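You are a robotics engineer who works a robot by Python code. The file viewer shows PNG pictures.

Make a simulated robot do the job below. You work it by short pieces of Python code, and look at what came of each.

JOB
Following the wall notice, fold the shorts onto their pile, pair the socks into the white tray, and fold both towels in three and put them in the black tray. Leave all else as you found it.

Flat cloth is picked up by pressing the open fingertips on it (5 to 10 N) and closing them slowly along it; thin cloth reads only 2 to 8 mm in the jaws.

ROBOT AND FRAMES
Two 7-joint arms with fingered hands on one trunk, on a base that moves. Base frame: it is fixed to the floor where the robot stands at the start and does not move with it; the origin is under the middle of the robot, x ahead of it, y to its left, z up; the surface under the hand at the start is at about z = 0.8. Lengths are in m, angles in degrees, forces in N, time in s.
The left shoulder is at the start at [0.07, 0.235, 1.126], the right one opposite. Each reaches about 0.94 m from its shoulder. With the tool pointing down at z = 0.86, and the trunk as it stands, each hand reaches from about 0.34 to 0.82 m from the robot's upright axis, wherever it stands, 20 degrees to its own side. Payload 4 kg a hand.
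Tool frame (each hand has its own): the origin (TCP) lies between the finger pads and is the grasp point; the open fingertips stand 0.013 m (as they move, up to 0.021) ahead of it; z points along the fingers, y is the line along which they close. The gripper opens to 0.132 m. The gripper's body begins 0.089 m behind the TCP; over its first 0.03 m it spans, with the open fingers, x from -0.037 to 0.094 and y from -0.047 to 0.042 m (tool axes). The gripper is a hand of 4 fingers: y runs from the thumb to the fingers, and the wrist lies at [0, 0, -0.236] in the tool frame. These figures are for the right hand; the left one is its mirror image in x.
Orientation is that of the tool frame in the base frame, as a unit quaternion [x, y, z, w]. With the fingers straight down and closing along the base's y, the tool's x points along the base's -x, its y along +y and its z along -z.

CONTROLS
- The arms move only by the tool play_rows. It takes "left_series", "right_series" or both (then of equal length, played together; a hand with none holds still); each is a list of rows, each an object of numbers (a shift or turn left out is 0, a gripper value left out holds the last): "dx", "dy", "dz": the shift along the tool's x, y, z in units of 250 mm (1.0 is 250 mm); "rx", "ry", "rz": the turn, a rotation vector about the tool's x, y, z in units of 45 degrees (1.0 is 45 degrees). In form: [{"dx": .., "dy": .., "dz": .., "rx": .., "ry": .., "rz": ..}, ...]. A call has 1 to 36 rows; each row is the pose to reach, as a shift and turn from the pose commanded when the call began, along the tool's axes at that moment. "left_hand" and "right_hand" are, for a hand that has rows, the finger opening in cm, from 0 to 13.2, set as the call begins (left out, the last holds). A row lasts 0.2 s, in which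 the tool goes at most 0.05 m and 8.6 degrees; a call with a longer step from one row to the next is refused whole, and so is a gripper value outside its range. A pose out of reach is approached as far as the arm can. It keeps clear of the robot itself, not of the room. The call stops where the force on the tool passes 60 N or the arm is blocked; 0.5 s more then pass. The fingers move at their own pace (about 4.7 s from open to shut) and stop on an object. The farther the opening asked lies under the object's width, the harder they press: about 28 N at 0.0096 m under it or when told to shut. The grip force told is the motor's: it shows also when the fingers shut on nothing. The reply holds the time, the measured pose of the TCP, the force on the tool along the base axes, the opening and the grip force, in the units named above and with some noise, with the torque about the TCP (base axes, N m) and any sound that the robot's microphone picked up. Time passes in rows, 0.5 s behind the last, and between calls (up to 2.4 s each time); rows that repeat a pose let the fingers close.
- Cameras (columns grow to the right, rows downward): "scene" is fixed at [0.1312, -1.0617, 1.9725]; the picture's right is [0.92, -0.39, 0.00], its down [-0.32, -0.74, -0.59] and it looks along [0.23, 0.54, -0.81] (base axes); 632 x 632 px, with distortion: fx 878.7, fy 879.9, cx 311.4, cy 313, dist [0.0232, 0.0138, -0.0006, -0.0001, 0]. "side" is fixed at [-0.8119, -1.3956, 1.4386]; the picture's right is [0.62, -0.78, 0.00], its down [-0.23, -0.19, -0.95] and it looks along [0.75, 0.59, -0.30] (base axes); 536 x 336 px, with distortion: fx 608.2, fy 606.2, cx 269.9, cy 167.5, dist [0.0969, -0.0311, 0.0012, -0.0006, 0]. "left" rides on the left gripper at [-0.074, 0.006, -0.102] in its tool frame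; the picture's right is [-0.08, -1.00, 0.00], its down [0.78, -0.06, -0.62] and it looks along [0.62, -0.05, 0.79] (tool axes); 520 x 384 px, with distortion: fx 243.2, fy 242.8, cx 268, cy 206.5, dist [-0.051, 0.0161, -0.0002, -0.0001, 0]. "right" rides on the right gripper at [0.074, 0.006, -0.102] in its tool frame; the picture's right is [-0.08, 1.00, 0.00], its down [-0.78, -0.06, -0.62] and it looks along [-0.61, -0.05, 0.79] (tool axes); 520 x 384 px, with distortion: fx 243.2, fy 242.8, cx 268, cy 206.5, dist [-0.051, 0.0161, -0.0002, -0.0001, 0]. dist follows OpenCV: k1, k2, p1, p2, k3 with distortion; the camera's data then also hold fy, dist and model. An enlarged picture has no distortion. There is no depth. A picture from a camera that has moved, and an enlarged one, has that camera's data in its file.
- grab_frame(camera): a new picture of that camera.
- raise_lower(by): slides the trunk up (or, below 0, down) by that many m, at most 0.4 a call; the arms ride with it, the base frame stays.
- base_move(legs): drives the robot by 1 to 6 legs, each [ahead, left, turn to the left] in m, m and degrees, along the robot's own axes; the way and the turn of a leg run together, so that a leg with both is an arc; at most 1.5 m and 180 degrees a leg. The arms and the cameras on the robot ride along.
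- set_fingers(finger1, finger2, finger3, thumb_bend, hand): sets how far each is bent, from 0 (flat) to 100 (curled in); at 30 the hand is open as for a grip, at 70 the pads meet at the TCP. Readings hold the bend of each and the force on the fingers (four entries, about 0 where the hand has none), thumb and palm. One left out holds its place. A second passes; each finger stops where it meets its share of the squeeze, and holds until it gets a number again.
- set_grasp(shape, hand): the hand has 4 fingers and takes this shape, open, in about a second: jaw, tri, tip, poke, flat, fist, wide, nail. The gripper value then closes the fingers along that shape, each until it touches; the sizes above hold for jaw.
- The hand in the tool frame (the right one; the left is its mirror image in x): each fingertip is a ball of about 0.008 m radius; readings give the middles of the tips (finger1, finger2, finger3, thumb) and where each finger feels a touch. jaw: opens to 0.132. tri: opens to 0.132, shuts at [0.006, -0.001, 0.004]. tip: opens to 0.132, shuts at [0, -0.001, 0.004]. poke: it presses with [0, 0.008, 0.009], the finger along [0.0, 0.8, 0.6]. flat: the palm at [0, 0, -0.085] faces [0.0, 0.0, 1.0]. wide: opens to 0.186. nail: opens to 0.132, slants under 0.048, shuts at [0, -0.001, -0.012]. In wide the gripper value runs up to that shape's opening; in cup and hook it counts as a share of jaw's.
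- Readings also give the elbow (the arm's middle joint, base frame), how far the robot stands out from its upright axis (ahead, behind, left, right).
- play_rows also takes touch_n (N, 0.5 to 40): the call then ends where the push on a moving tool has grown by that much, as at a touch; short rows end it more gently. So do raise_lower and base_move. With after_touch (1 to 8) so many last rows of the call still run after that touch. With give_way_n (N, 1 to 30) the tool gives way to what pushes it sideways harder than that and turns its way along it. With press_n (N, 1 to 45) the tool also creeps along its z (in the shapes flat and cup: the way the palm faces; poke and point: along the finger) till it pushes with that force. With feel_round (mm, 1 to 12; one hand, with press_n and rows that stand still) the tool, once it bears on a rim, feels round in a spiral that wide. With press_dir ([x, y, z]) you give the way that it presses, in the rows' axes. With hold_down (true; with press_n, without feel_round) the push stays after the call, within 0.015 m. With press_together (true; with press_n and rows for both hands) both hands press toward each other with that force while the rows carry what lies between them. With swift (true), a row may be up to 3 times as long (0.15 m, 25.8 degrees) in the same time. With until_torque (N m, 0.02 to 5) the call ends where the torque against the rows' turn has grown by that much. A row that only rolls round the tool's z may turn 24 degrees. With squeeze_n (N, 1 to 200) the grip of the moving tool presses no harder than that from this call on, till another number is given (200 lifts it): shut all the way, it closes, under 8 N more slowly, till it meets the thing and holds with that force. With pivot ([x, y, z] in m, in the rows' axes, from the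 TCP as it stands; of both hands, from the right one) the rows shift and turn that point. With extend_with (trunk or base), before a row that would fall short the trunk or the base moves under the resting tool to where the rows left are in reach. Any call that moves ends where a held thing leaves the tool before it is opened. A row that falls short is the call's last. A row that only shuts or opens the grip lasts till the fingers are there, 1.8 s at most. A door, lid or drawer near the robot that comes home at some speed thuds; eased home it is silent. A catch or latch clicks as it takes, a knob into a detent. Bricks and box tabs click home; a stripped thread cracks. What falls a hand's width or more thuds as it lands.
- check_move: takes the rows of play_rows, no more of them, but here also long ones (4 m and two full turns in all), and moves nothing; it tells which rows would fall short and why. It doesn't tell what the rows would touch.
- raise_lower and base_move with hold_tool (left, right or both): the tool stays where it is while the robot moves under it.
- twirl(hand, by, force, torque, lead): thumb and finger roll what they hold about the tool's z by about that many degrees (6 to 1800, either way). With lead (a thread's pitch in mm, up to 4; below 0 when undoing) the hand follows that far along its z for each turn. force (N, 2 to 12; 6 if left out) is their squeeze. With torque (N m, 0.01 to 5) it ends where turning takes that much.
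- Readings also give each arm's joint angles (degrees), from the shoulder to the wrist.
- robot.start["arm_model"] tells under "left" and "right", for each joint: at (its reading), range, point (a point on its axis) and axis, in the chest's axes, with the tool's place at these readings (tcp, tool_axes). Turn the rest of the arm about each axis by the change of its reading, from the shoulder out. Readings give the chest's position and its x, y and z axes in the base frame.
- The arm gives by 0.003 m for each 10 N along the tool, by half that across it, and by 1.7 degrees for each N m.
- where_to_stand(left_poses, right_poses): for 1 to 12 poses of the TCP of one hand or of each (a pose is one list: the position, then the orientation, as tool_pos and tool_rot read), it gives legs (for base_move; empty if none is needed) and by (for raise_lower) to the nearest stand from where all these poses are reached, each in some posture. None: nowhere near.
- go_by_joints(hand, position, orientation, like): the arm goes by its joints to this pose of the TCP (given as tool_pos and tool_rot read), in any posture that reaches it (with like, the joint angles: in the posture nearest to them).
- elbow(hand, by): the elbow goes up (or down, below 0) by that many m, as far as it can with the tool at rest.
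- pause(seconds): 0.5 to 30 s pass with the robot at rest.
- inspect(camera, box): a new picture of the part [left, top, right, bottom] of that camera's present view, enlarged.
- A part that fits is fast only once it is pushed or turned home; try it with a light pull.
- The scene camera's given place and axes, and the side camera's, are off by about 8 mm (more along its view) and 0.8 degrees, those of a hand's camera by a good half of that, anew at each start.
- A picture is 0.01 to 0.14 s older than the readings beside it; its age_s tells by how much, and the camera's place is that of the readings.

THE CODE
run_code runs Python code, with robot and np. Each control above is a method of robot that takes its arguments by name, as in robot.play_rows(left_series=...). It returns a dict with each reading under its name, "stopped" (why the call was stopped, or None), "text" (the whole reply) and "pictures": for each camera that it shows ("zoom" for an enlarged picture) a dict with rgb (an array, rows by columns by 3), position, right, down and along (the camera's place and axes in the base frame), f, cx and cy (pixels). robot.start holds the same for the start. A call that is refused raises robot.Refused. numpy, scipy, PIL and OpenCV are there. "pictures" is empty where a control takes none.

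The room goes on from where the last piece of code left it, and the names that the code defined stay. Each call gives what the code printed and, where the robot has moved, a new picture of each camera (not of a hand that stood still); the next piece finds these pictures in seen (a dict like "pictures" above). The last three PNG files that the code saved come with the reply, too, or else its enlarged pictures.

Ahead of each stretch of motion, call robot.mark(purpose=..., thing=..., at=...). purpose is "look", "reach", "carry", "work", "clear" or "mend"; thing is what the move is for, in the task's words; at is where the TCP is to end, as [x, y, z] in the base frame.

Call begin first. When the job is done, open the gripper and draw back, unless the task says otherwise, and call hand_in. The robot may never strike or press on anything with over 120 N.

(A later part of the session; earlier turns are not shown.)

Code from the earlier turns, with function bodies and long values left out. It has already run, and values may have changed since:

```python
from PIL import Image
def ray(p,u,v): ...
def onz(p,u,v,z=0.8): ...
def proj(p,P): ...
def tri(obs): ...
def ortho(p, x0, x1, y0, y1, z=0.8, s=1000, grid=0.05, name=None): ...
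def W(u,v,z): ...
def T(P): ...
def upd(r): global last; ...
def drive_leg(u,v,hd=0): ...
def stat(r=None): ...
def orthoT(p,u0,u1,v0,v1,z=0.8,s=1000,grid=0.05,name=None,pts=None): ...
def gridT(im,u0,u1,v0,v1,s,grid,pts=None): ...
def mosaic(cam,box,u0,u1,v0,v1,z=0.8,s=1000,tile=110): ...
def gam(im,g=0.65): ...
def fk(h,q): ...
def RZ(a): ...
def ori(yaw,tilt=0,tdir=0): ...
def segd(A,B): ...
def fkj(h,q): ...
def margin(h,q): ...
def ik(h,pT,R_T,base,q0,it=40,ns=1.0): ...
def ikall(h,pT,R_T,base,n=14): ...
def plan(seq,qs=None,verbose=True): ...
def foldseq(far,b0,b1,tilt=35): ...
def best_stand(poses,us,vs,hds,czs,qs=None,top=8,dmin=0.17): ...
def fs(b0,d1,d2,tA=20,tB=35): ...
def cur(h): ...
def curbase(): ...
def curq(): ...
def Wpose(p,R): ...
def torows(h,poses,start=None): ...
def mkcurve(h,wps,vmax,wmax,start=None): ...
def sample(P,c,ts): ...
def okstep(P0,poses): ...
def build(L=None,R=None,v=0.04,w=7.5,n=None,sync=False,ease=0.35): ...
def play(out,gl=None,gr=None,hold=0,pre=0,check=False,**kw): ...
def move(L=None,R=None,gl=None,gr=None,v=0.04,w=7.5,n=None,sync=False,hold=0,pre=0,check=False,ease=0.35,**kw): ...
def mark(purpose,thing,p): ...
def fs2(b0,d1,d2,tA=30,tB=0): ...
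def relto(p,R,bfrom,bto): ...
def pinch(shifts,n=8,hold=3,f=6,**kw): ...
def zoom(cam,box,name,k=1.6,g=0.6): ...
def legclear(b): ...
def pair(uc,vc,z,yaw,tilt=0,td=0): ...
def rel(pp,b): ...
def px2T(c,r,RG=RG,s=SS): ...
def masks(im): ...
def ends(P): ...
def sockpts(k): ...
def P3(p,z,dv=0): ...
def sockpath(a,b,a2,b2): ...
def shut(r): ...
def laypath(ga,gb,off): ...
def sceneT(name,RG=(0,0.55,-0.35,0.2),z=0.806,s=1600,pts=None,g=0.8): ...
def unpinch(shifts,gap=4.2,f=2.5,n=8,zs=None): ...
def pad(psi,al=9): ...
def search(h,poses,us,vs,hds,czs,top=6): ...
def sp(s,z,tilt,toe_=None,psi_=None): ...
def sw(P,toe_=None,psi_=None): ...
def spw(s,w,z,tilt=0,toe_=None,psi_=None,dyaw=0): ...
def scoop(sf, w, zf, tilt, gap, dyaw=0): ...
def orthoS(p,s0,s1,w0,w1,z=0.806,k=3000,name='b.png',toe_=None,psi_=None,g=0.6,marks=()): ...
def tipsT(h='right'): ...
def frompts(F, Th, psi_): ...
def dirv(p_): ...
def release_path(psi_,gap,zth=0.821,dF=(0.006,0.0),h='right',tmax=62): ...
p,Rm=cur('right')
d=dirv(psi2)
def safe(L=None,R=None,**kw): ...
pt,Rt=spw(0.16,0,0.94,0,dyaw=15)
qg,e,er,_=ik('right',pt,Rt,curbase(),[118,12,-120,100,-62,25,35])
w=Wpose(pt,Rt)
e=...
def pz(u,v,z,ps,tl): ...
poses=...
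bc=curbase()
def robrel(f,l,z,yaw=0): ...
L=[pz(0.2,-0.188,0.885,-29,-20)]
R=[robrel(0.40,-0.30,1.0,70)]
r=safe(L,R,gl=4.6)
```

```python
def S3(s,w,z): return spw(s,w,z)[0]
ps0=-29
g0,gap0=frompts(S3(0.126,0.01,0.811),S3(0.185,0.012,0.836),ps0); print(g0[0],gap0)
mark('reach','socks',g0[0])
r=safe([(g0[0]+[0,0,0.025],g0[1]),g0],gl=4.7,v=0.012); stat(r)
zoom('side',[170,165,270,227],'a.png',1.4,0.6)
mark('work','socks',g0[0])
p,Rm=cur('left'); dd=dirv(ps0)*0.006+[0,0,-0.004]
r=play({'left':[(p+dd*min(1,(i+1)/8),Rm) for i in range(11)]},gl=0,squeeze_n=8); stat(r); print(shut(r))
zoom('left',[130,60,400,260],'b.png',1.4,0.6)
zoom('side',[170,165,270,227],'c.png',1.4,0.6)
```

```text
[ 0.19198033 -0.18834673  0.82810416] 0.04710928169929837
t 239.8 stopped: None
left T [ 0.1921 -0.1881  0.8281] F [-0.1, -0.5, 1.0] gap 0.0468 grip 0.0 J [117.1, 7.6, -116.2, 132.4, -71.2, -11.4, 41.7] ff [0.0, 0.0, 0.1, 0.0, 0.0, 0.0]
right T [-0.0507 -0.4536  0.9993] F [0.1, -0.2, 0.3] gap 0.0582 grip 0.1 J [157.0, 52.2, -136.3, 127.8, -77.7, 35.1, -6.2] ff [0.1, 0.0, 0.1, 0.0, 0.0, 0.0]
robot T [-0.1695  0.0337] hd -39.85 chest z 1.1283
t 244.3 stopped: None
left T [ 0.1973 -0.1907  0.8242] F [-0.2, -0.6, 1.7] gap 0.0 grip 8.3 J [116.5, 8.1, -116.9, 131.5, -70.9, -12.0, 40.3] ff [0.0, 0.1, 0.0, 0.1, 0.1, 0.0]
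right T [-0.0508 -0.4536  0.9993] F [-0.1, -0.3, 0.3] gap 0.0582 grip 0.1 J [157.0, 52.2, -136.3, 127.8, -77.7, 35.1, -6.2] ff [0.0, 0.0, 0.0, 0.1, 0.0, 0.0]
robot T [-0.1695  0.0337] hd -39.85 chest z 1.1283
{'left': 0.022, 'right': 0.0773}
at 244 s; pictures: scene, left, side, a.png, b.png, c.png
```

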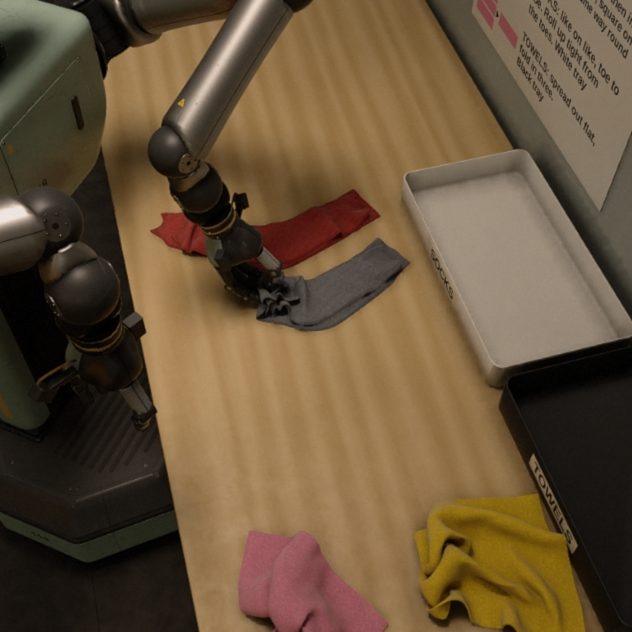

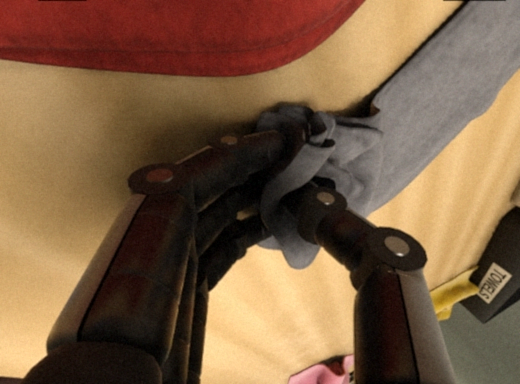

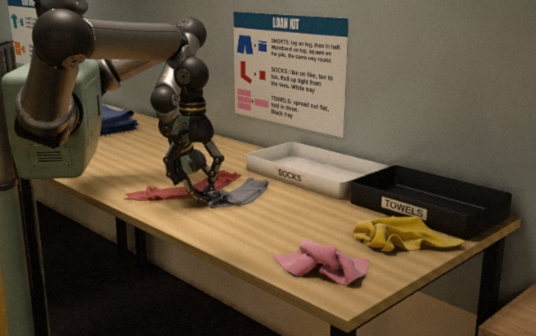

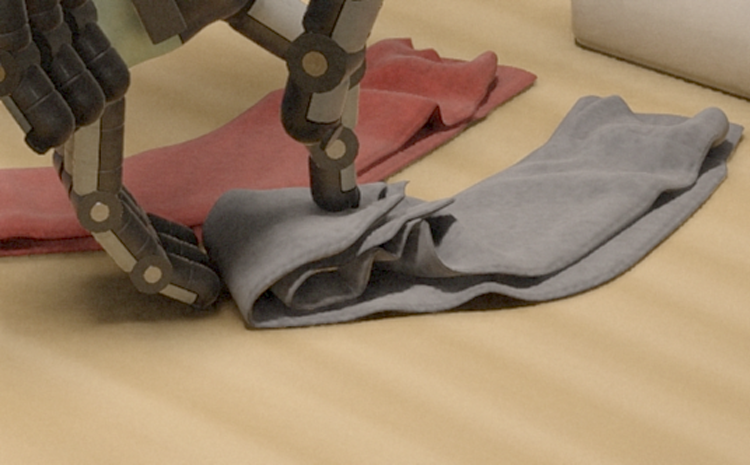

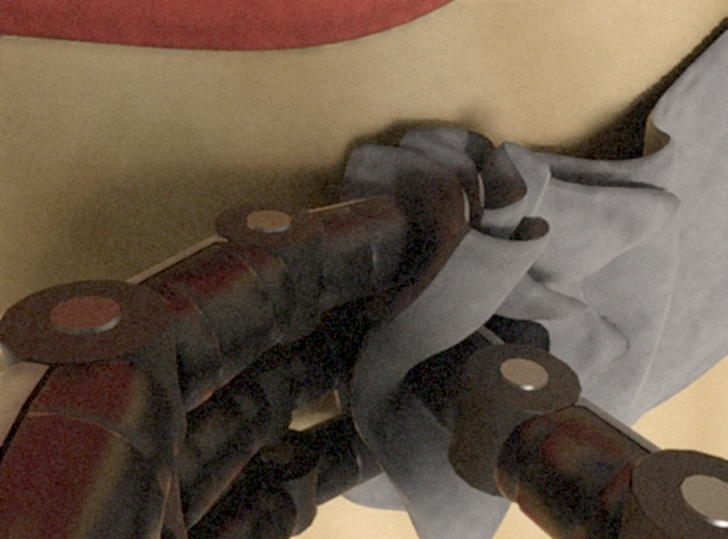

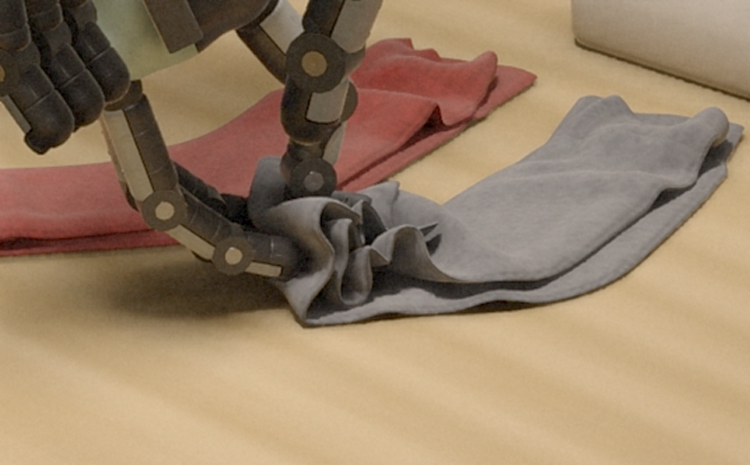

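```python
def q5(s,w,z,tl,ps): return (S3(s,w,z),ori(ps+90,tl,ps+180))
L=[q5(0.166,0.01,0.846,-12,-29),q5(0.187,0.012,0.863,10,-23)]
mark('work','socks',S3(0.236,0.032,0.84))
r=safe(L,v=0.012,w=6)
zoom('side',[170,165,270,227],'a.png',1.4,0.6)
L=[q5(0.217,0.022,0.853,35,-10),q5(0.236,0.032,0.84,50,0)]
r=safe(L,v=0.012,w=6); stat(r); print(shut(r))
zoom('left',[130,60,400,260],'b.png',1.4,0.6)
zoom('side',[170,165,270,227],'c.png',1.4,0.6)
```

```text
t 248.1 stopped: None
left T [ 0.275  -0.2125  0.8391] F [0.2, -0.7, -0.8] gap 0.0 grip 7.7 J [99.8, 21.5, -122.8, 69.1, -67.9, 68.4, -3.0] ff [0.1, 0.1, 0.1, 0.1, 0.0, 0.0]
right T [-0.0506 -0.4532  0.9994] F [0.2, -0.2, 0.3] gap 0.0582 grip 0.0 J [157.2, 52.3, -136.3, 127.9, -77.8, 35.2, -6.2] ff [0.0, 0.0, 0.0, 0.0, 0.0, 0.0]
robot T [-0.1695  0.0337] hd -39.85 chest z 1.1278
{'left': 0.0213, 'right': 0.0773}
at 248 s; pictures: scene, left, side, a.png, b.png, c.png
```

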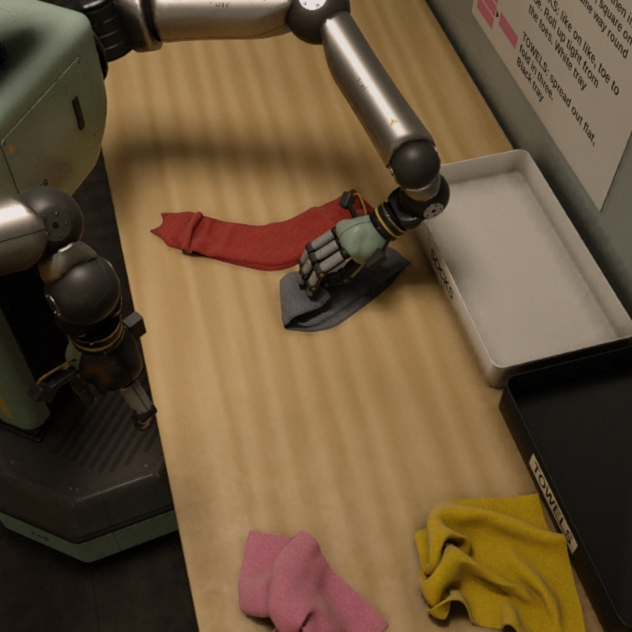

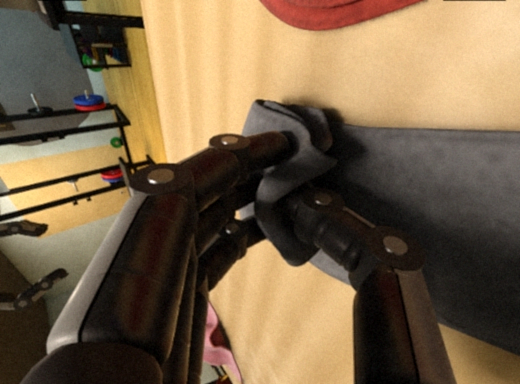

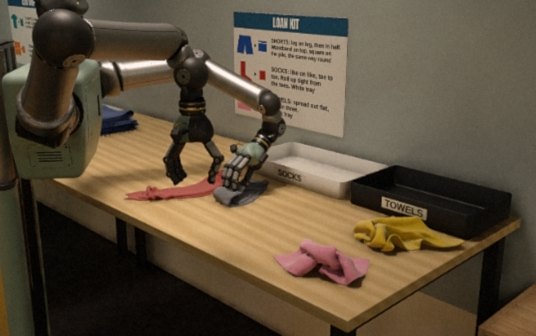

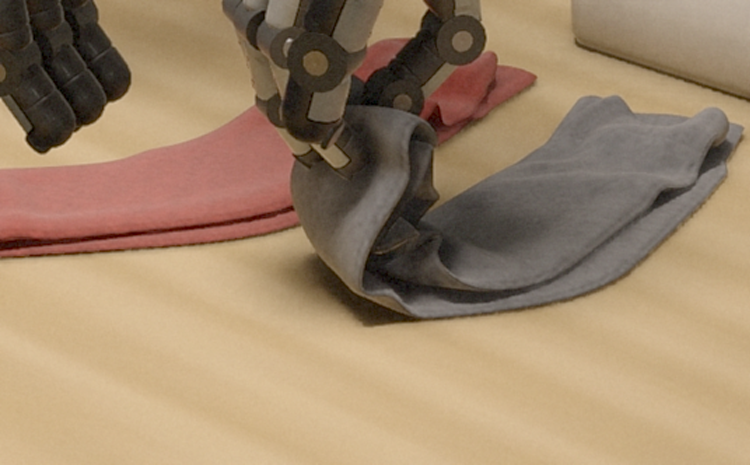

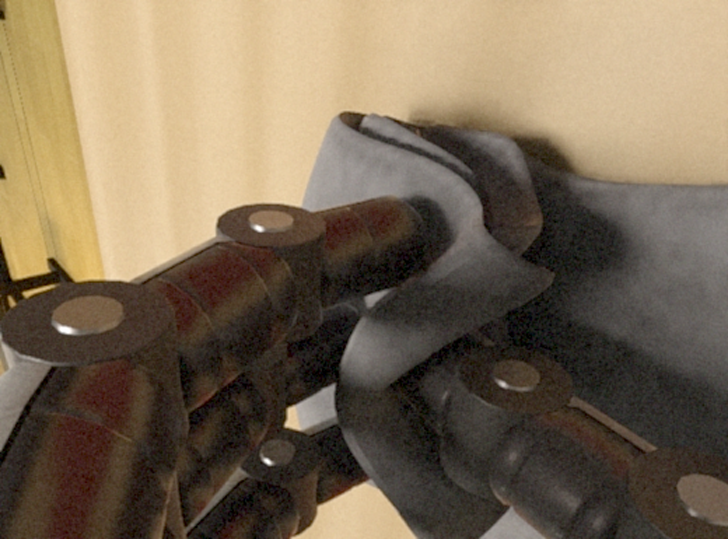

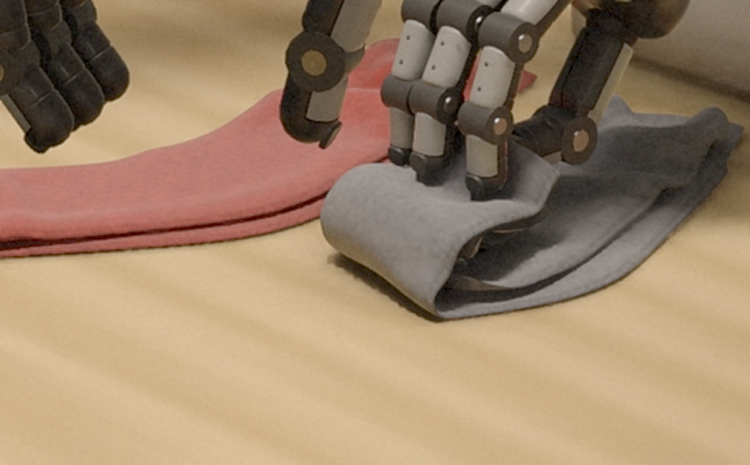

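```python
def runposes(h,out,**kw):
    k=0
    base=list(out)
    while not okstep(cur(h),out):
        k+=1; c=mkcurve(h,base,0.01,6); out=sample(*c,np.linspace(0,c[1][-1],len(base)+k+1)[1:])
    t=play({h:out},check=True)
    if not t.startswith('every'): print('NOT RUN',t.split('fingertips')[0]); return None
    return play({h:out},**kw)
Fc,Tc=tipsT('left'); print(sw(Fc),sw(Tc))
out=release_path(0,0.05,zth=0.825,dF=(0.012,-0.004),h='left',tmax=50)
mark('clear','socks',out[-1][0])
r=runposes('left',out,gl=5.0); stat(r); Fc,Tc=tipsT('left'); print(sw(Fc),sw(Tc))
zoom('left',[130,60,400,260],'b.png',1.4,0.6)
zoom('side',[180,165,280,227],'c.png',1.6,0.6)
zoom('scene',[255,235,415,345],'a.png',1.5,0.6)
```

```text
[0.2269 0.0262 0.8414] [0.241  0.0351 0.8282]
t 251.1 stopped: None
left T [ 0.307  -0.2128  0.8358] F [0.0, -0.3, -0.3] gap 0.05 grip 0.0 J [109.0, 26.2, -115.6, 94.8, -67.9, 25.7, 18.2] ff [0.1, 0.1, 0.0, 0.0, 0.1, 0.0]
right T [-0.0507 -0.4534  0.9995] F [0.3, -0.2, 0.3] gap 0.0582 grip 0.1 J [157.0, 52.3, -136.3, 127.9, -77.8, 35.0, -6.2] ff [0.0, 0.0, 0.0, 0.0, 0.0, 0.0]
robot T [-0.1695  0.0337] hd -39.85 chest z 1.1289
[0.2364 0.0329 0.8372] [0.293  0.0658 0.8269]
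at 251 s; pictures: scene, left, side, b.png, c.png, a.png
```

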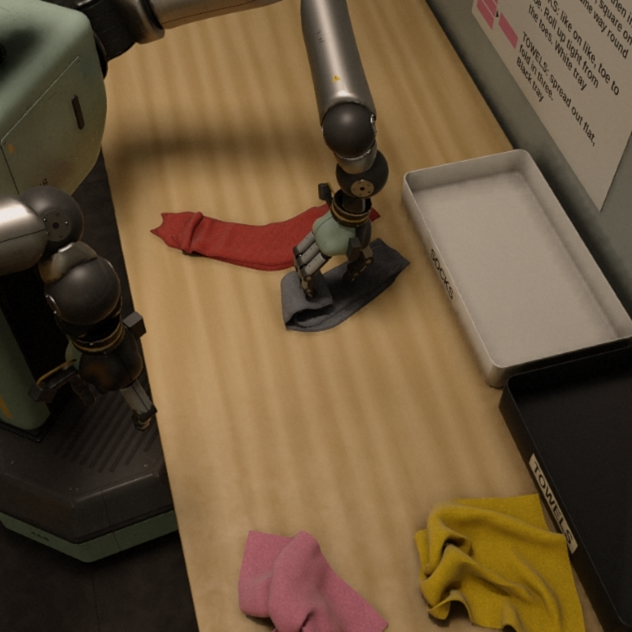

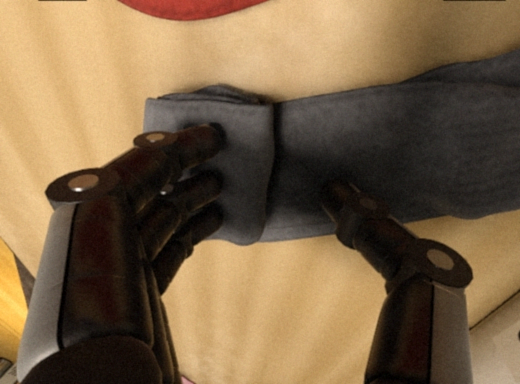

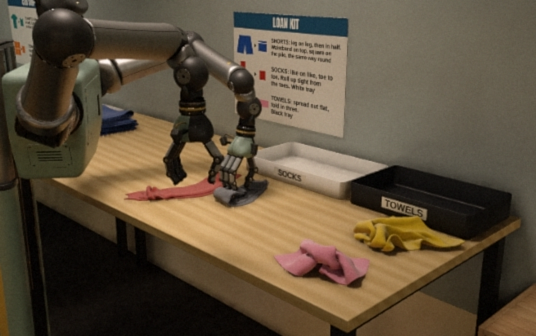

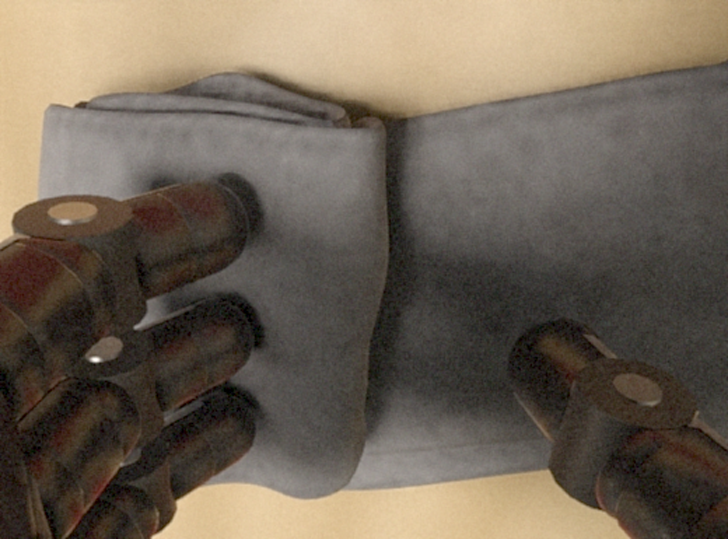

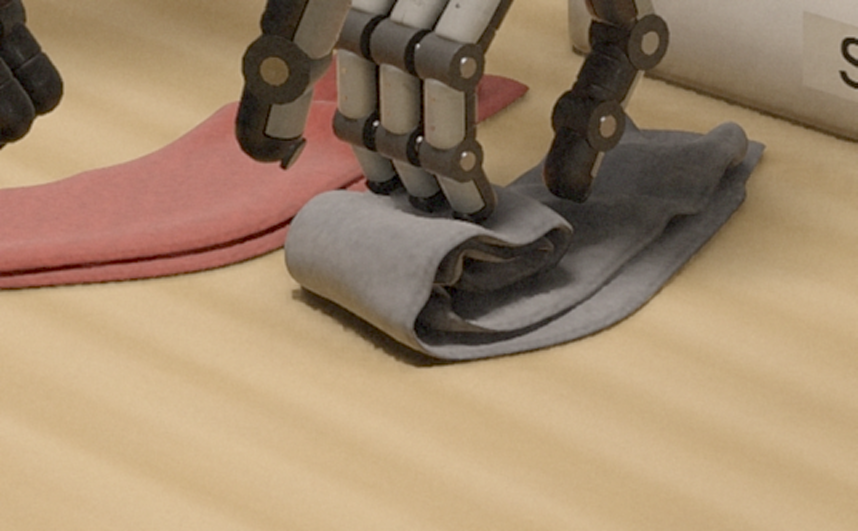

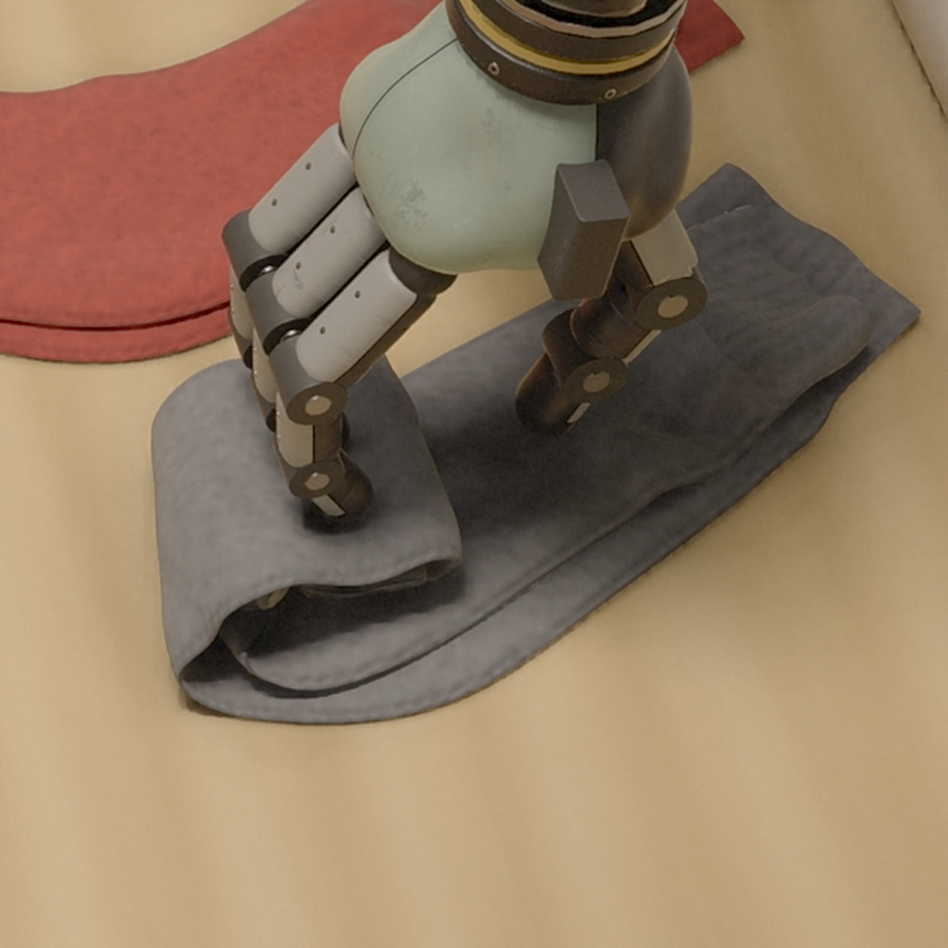

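```python
RG2=(0.18,0.5,-0.32,-0.1)
a=gridT(gam(orthoT(seen['left'],*RG2,z=0.822,s=2400),0.6),*RG2,2400,0.02)
b=gridT(gam(mosaic('scene',[260,230,420,340],*RG2,z=0.808,s=2400,tile=170),0.6),*RG2,2400,0.02)
Image.fromarray(np.hstack([a,b])).save('a.png')
```

```text
at 251 s; pictures: a.png
```

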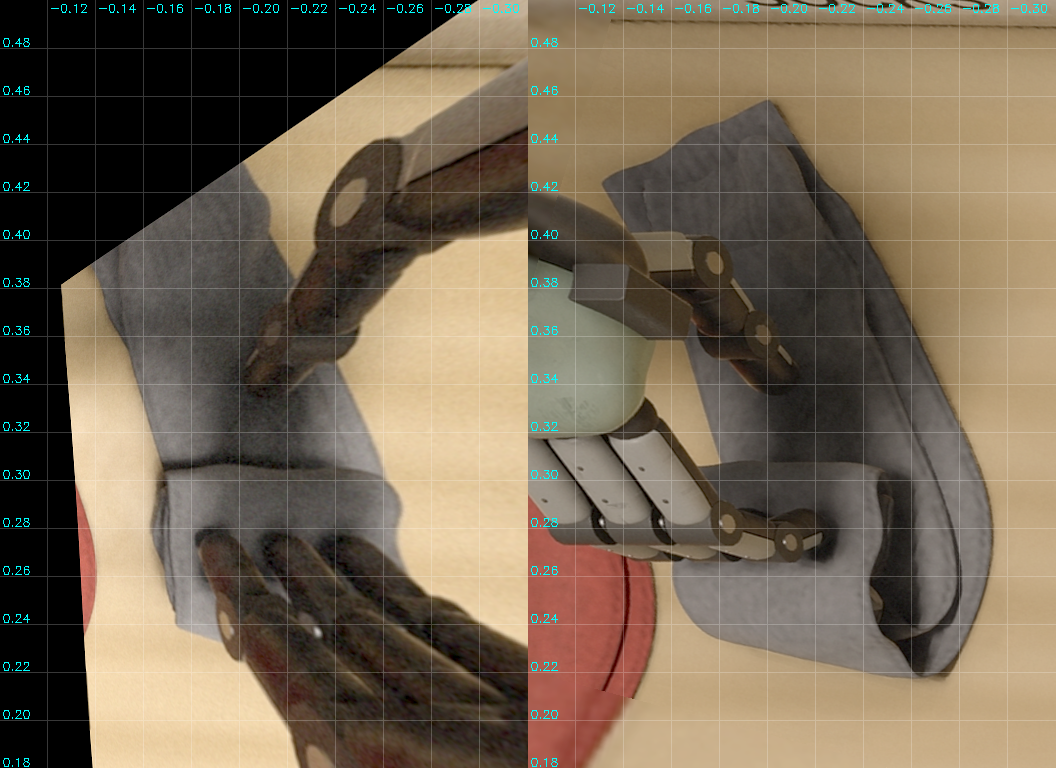

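```python
g0,gap0=frompts((0.214,-0.217,0.811),(0.279,-0.223,0.838),-6); print(g0[0],gap0)
p,Rm=cur('left')
mark('reach','socks',g0[0])
r=safe([(p+[-0.005,0,0.022],Rm),(g0[0]+[0.0,0,0.04],ori(84,-12,174)),g0],gl=5.4,v=0.013); stat(r)
zoom('side',[180,165,280,227],'a.png',1.4,0.6)
mark('work','socks',g0[0])
p,Rm=cur('left'); dd=dirv(-6)*0.012+[0,0,-0.003]
r=play({'left':[(p+dd*min(1,(i+1)/9),Rm) for i in range(12)]},gl=0,squeeze_n=7); stat(r); print(shut(r))
zoom('left',[130,60,400,260],'b.png',1.4,0.6)
zoom('side',[180,165,280,227],'c.png',1.4,0.6)
```

```text
[ 0.24459924 -0.21980022  0.8291203 ] 0.053639932049797445
t 254.2 stopped: None
left T [ 0.245  -0.2197  0.8294] F [-0.6, -0.5, 2.2] gap 0.0534 grip 0.0 J [118.9, 4.4, -121.5, 116.9, -69.4, -0.6, 50.3] ff [0.0, 0.1, 0.1, 0.1, 0.2, 0.0]
right T [-0.051  -0.4537  0.9996] F [0.3, -0.1, 0.4] gap 0.0582 grip 0.0 J [157.1, 52.2, -136.3, 127.8, -77.8, 35.2, -6.2] ff [0.0, 0.0, 0.1, 0.0, 0.0, 0.1]
robot T [-0.1695  0.0337] hd -39.85 chest z 1.1281
t 257.0 stopped: None
left T [ 0.2567 -0.2206  0.8261] F [-0.3, -0.3, 1.8] gap 0.0004 grip 6.6 J [118.4, 5.4, -122.6, 115.8, -69.0, -1.2, 48.3] ff [0.0, 0.0, 0.0, 0.0, 0.0, 0.0]
right T [-0.051  -0.4537  0.9996] F [0.2, -0.3, 0.4] gap 0.0582 grip 0.0 J [157.0, 52.2, -136.3, 127.8, -77.8, 35.2, -6.2] ff [0.0, 0.0, 0.1, 0.1, 0.1, 0.0]
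robot T [-0.1695  0.0337] hd -39.85 chest z 1.1281
{'left': 0.0283, 'right': 0.0773}
at 257 s; pictures: scene, left, side, a.png, b.png, c.png
```

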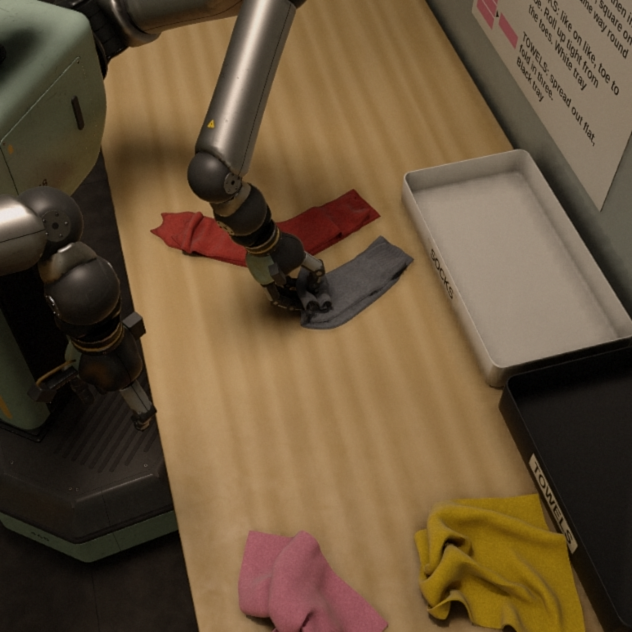

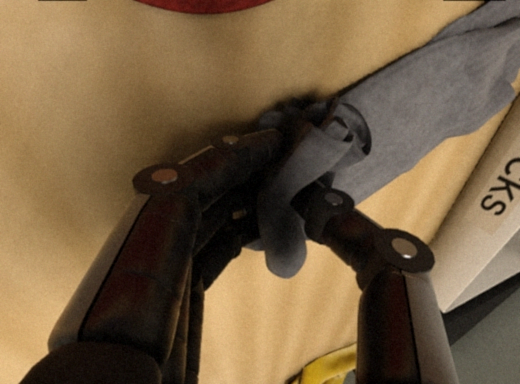

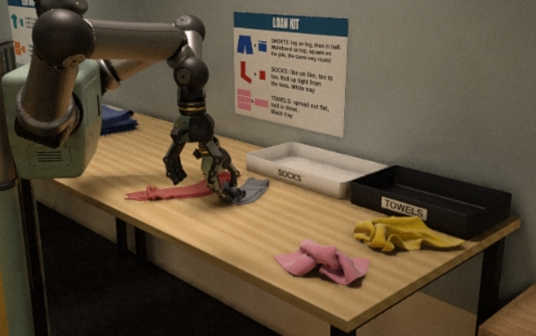

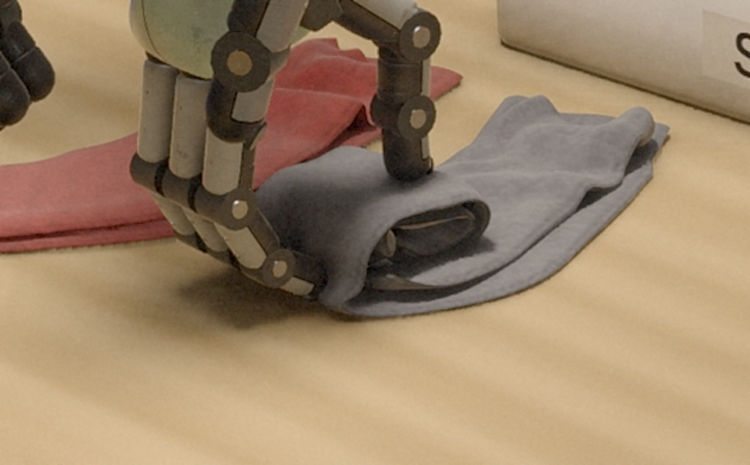

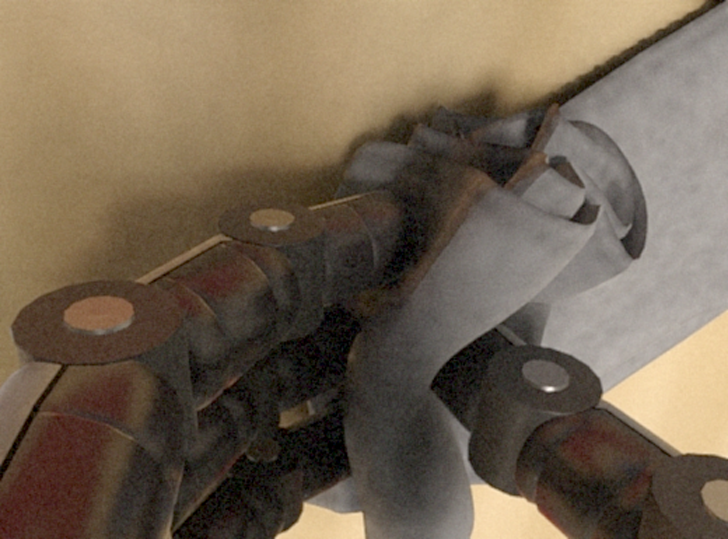

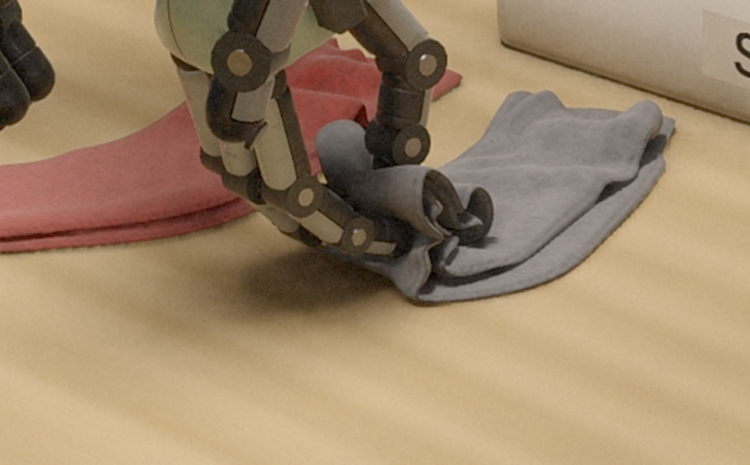

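```python
L=[pz(0.257,-0.222,0.847,-3,-8),pz(0.272,-0.224,0.861,4,12)]
mark('work','socks',(0.318,-0.218,0.843))
r=safe(L,v=0.012,w=6)
zoom('side',[180,165,280,227],'a.png',1.4,0.6)
L=[pz(0.30,-0.222,0.855,13,35),pz(0.318,-0.218,0.843,20,50)]
r=safe(L,v=0.012,w=6); stat(r); print(shut(r))
zoom('side',[180,165,280,227],'b.png',1.4,0.6)
if r:
    out=release_path(20,0.05,zth=0.826,dF=(0.012,-0.003),h='left',tmax=50)
    mark('clear','socks',out[-1][0])
    r=runposes('left',out,gl=5.0); stat(r); print(tipsT('left'))
zoom('scene',[275,220,435,330],'c.png',1.5,0.6)
```

```text
t 261.3 stopped: None
left T [ 0.3183 -0.2173  0.8429] F [0.3, -1.2, -1.1] gap 0.0012 grip 7.6 J [98.5, 35.5, -117.0, 76.9, -52.8, 59.9, 22.1] ff [0.1, 0.1, 0.0, 0.0, 0.0, 0.1]
right T [-0.0503 -0.4531  0.9998] F [0.2, -0.2, 0.4] gap 0.0582 grip 0.0 J [157.2, 52.3, -136.3, 127.8, -77.9, 35.2, -6.3] ff [0.0, 0.0, 0.1, 0.0, 0.1, 0.0]
robot T [-0.1695  0.0337] hd -39.85 chest z 1.1275
{'left': 0.0259, 'right': 0.0773}
t 263.7 stopped: None
left T [ 0.349  -0.2059  0.8399] F [0.2, -0.8, -0.2] gap 0.05 grip 0.2 J [111.0, 30.7, -121.0, 90.5, -61.6, 31.8, 31.3] ff [0.1, 0.0, 0.0, 0.1, 0.0, 0.1]
right T [-0.0506 -0.4533  0.9996] F [0.1, -0.2, 0.3] gap 0.0582 grip 0.1 J [157.1, 52.3, -136.3, 127.9, -77.8, 35.1, -6.2] ff [0.1, 0.0, 0.1, 0.0, 0.0, 0.0]
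robot T [-0.1695  0.0337] hd -39.85 chest z 1.1285
(array([ 0.31795431, -0.21739218,  0.84386421]), array([ 0.37912911, -0.19429506,  0.82701142]))
at 264 s; pictures: scene, left, side, a.png, b.png, c.png
```

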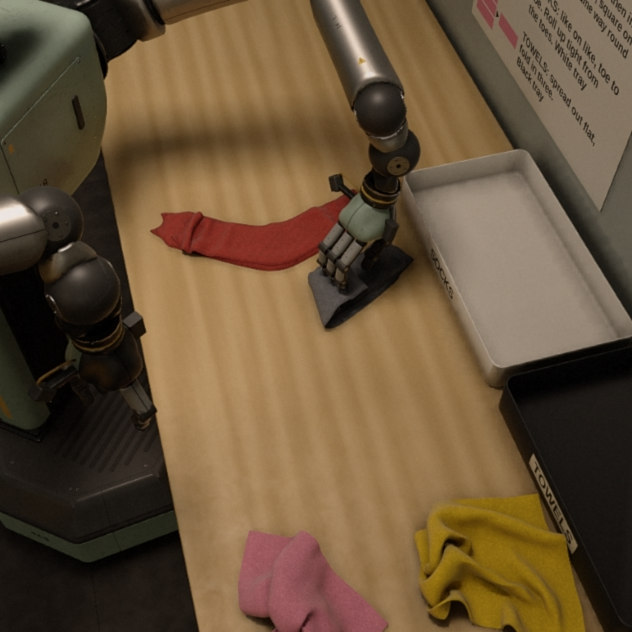

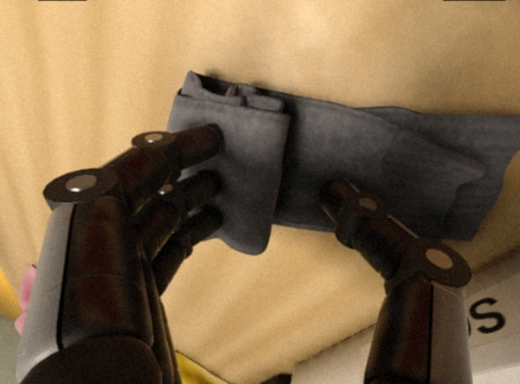

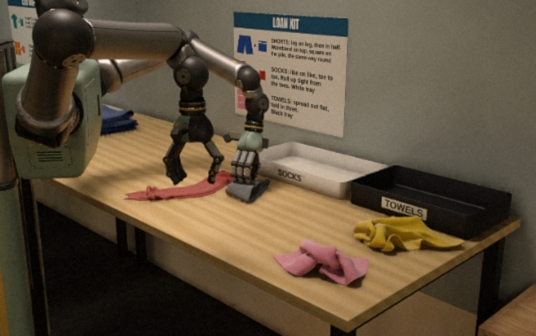

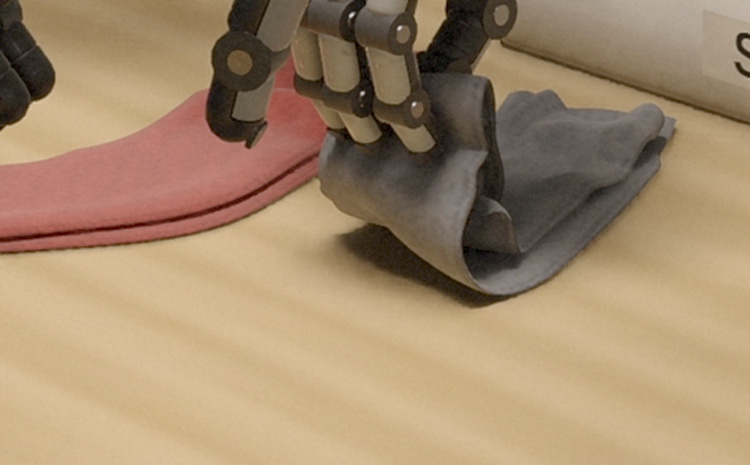

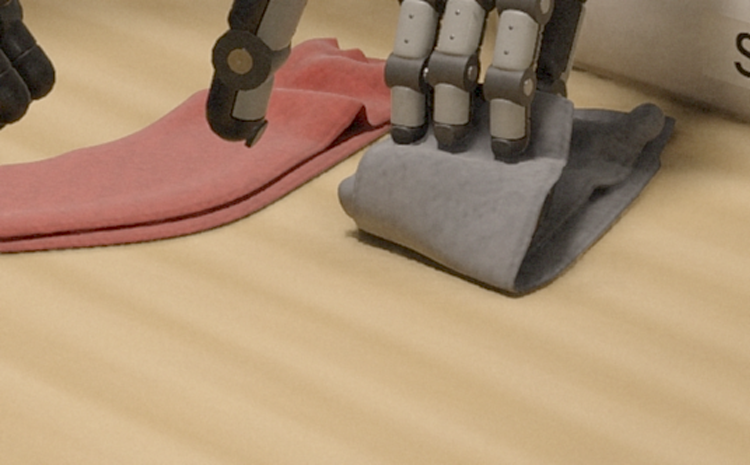

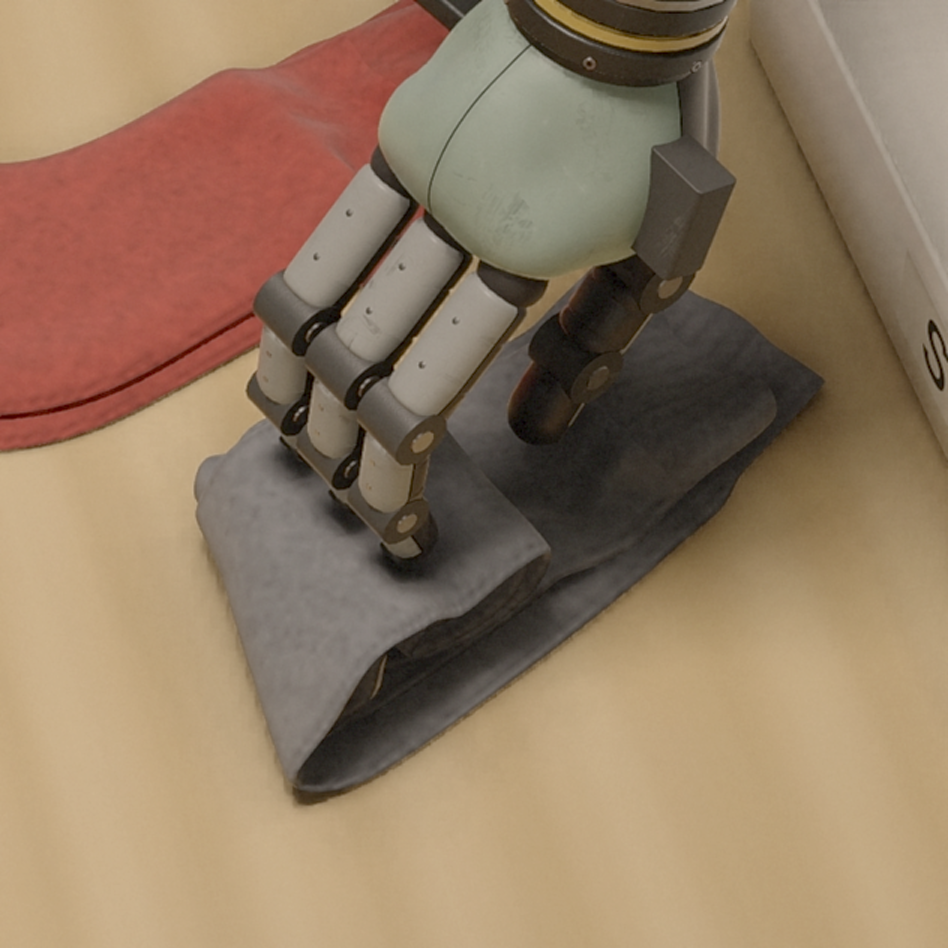

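```python
import inspect as _i
print(cur('left'), tipsT('left'))
```

```text
(array([ 0.34899327, -0.20593017,  0.8399    ]), array([[ 0.34265599, -0.90236922, -0.26137455],
       [-0.93942622, -0.33150714, -0.08707117],
       [-0.00807719,  0.27537756, -0.96130222]])) (array([ 0.31795431, -0.21739218,  0.84386421]), array([ 0.37912911, -0.19429506,  0.82701142]))
at 264 s; pictures: none, as the robot has not moved
```

```python
sceneT('a.png',RG=(0,0.55,-0.4,0.15))
zoom('left',[100,60,440,320],'b.png',k=1.4)
zoom('side',[230,100,400,210],'c.png',k=1.6)
```

```text
at 265 s; pictures: a.png, b.png, c.png
```

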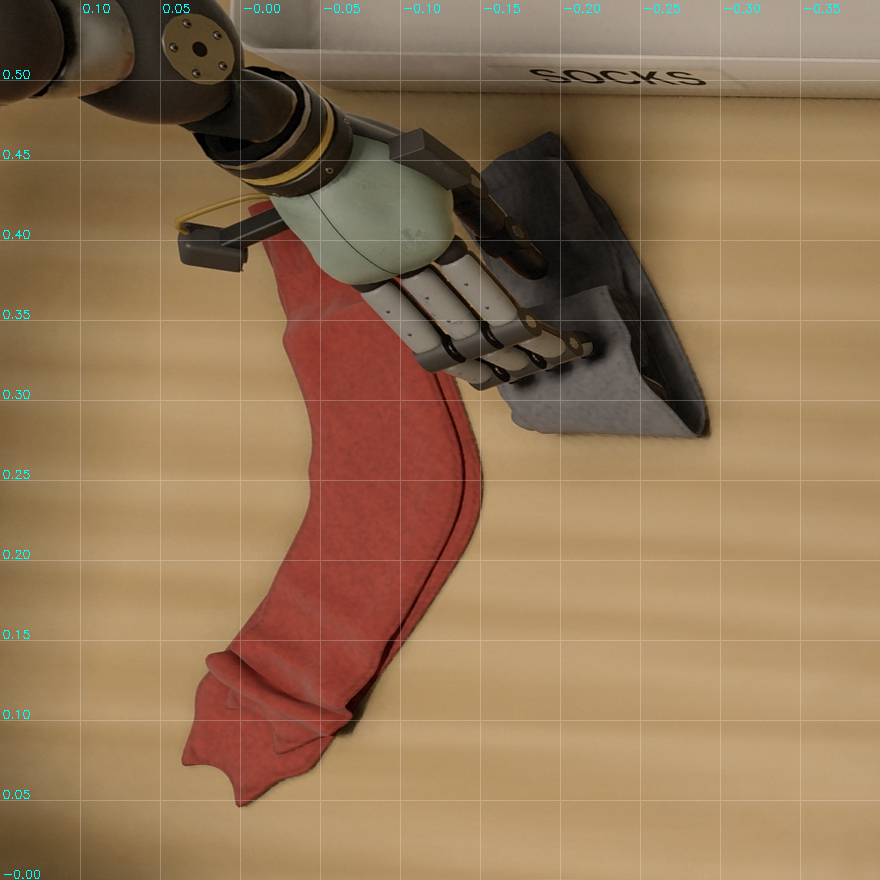

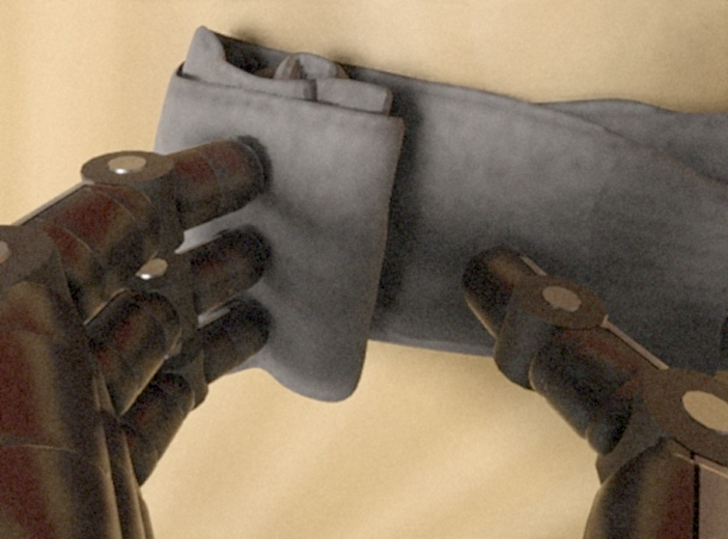

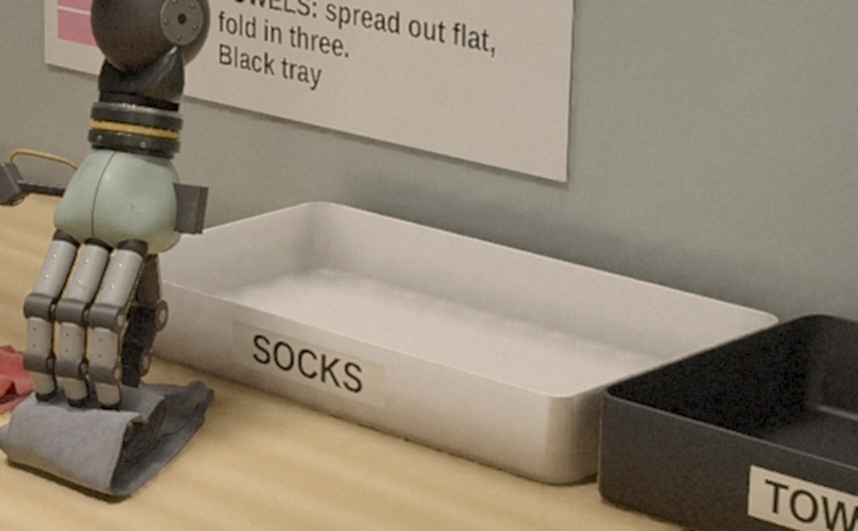

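```python
p=robot.grab_frame(camera='right')['pictures']['right']
c=proj(p,[W(0.33,-0.25,0.82)])[0]; print(c)
x,y=c
zoom('right',[max(0,x-55),max(0,y-40),min(520,x+55),min(384,y+40)],'a.png',k=1.5)
c=proj(robot.grab_frame(camera='scene')['pictures']['scene'],[W(0.35,-0.24,0.82)])[0]; x,y=c
zoom('scene',[x-55,y-55,x+55,y+55],'b.png',k=1.3)
c=proj(robot.grab_frame(camera='side')['pictures']['side'],[W(0.33,-0.24,0.82)])[0]; x,y=c
zoom('side',[x-45,y-28,x+45,y+28],'c.png',k=1.6)
```

```text
[277.36395336 308.12605141]
at 265 s; pictures: a.png, b.png, c.png
```

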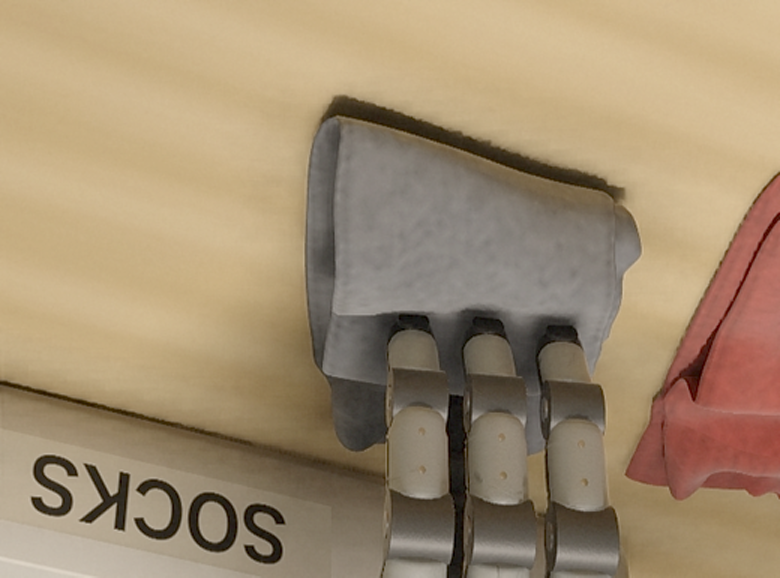

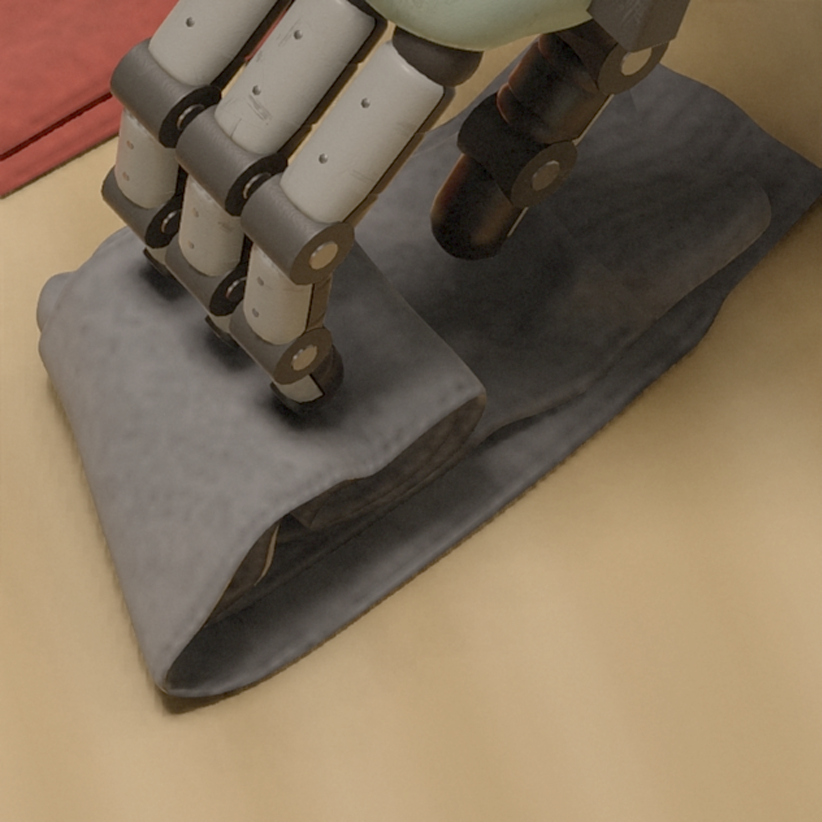

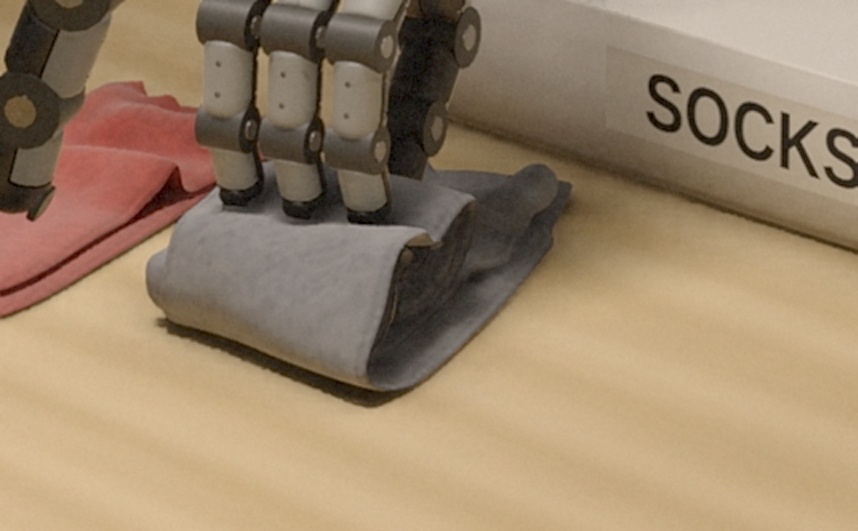

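```python
ps=12; d=dirv(ps)
F=np.array([0.267,-0.242,0.811]); Th=F+0.061*d; Th[2]=0.838
G,gap=frompts(F,Th,ps); print(G[0],gap)
p0,R0=cur('left')
wp=[(p0+[-0.003,0,0.016],ori(ps+90+4,2,ps+180)),(G[0]+[0.012,0.004,0.040],ori(ps+90,-12,ps+180)),(G[0]+[-0.004,-0.001,0.016],G[1]),G]
mark('reach','grey socks',G[0])
r=safe(L=wp,v=0.02,gl=gap*100)
print(stat(r) if r else None, tipsT('left'))
zoom('left',[100,60,440,320],'b.png',k=1.4)
c=proj(robot.grab_frame(camera='scene')['pictures']['scene'],[W(0.33,-0.24,0.82)])[0]; x,y=c
zoom('scene',[x-55,y-55,x+55,y+55],'c.png',k=1.3)
```

```text
[ 0.29485399 -0.23607945  0.82907214] 0.04970832032063162
t 266.3 stopped: None
left T [ 0.2951 -0.2365  0.8295] F [-0.4, 0.0, 2.1] gap 0.05 grip 0.1 J [118.1, 1.0, -126.2, 103.5, -70.7, 7.0, 57.2] ff [0.0, 0.1, 0.1, 0.1, 0.0, 0.0]
right T [-0.0501 -0.4532  0.9997] F [-0.1, -0.2, 0.1] gap 0.0582 grip 0.0 J [157.0, 52.2, -136.3, 127.9, -77.8, 35.1, -6.1] ff [0.1, 0.1, 0.0, 0.0, 0.0, 0.0]
robot T [-0.1695  0.0337] hd -39.85 chest z 1.1289
None (array([ 0.26786626, -0.2425264 ,  0.81126997]), array([ 0.3272797 , -0.22901948,  0.84038107]))
at 267 s; pictures: scene, left, side, b.png, c.png
```

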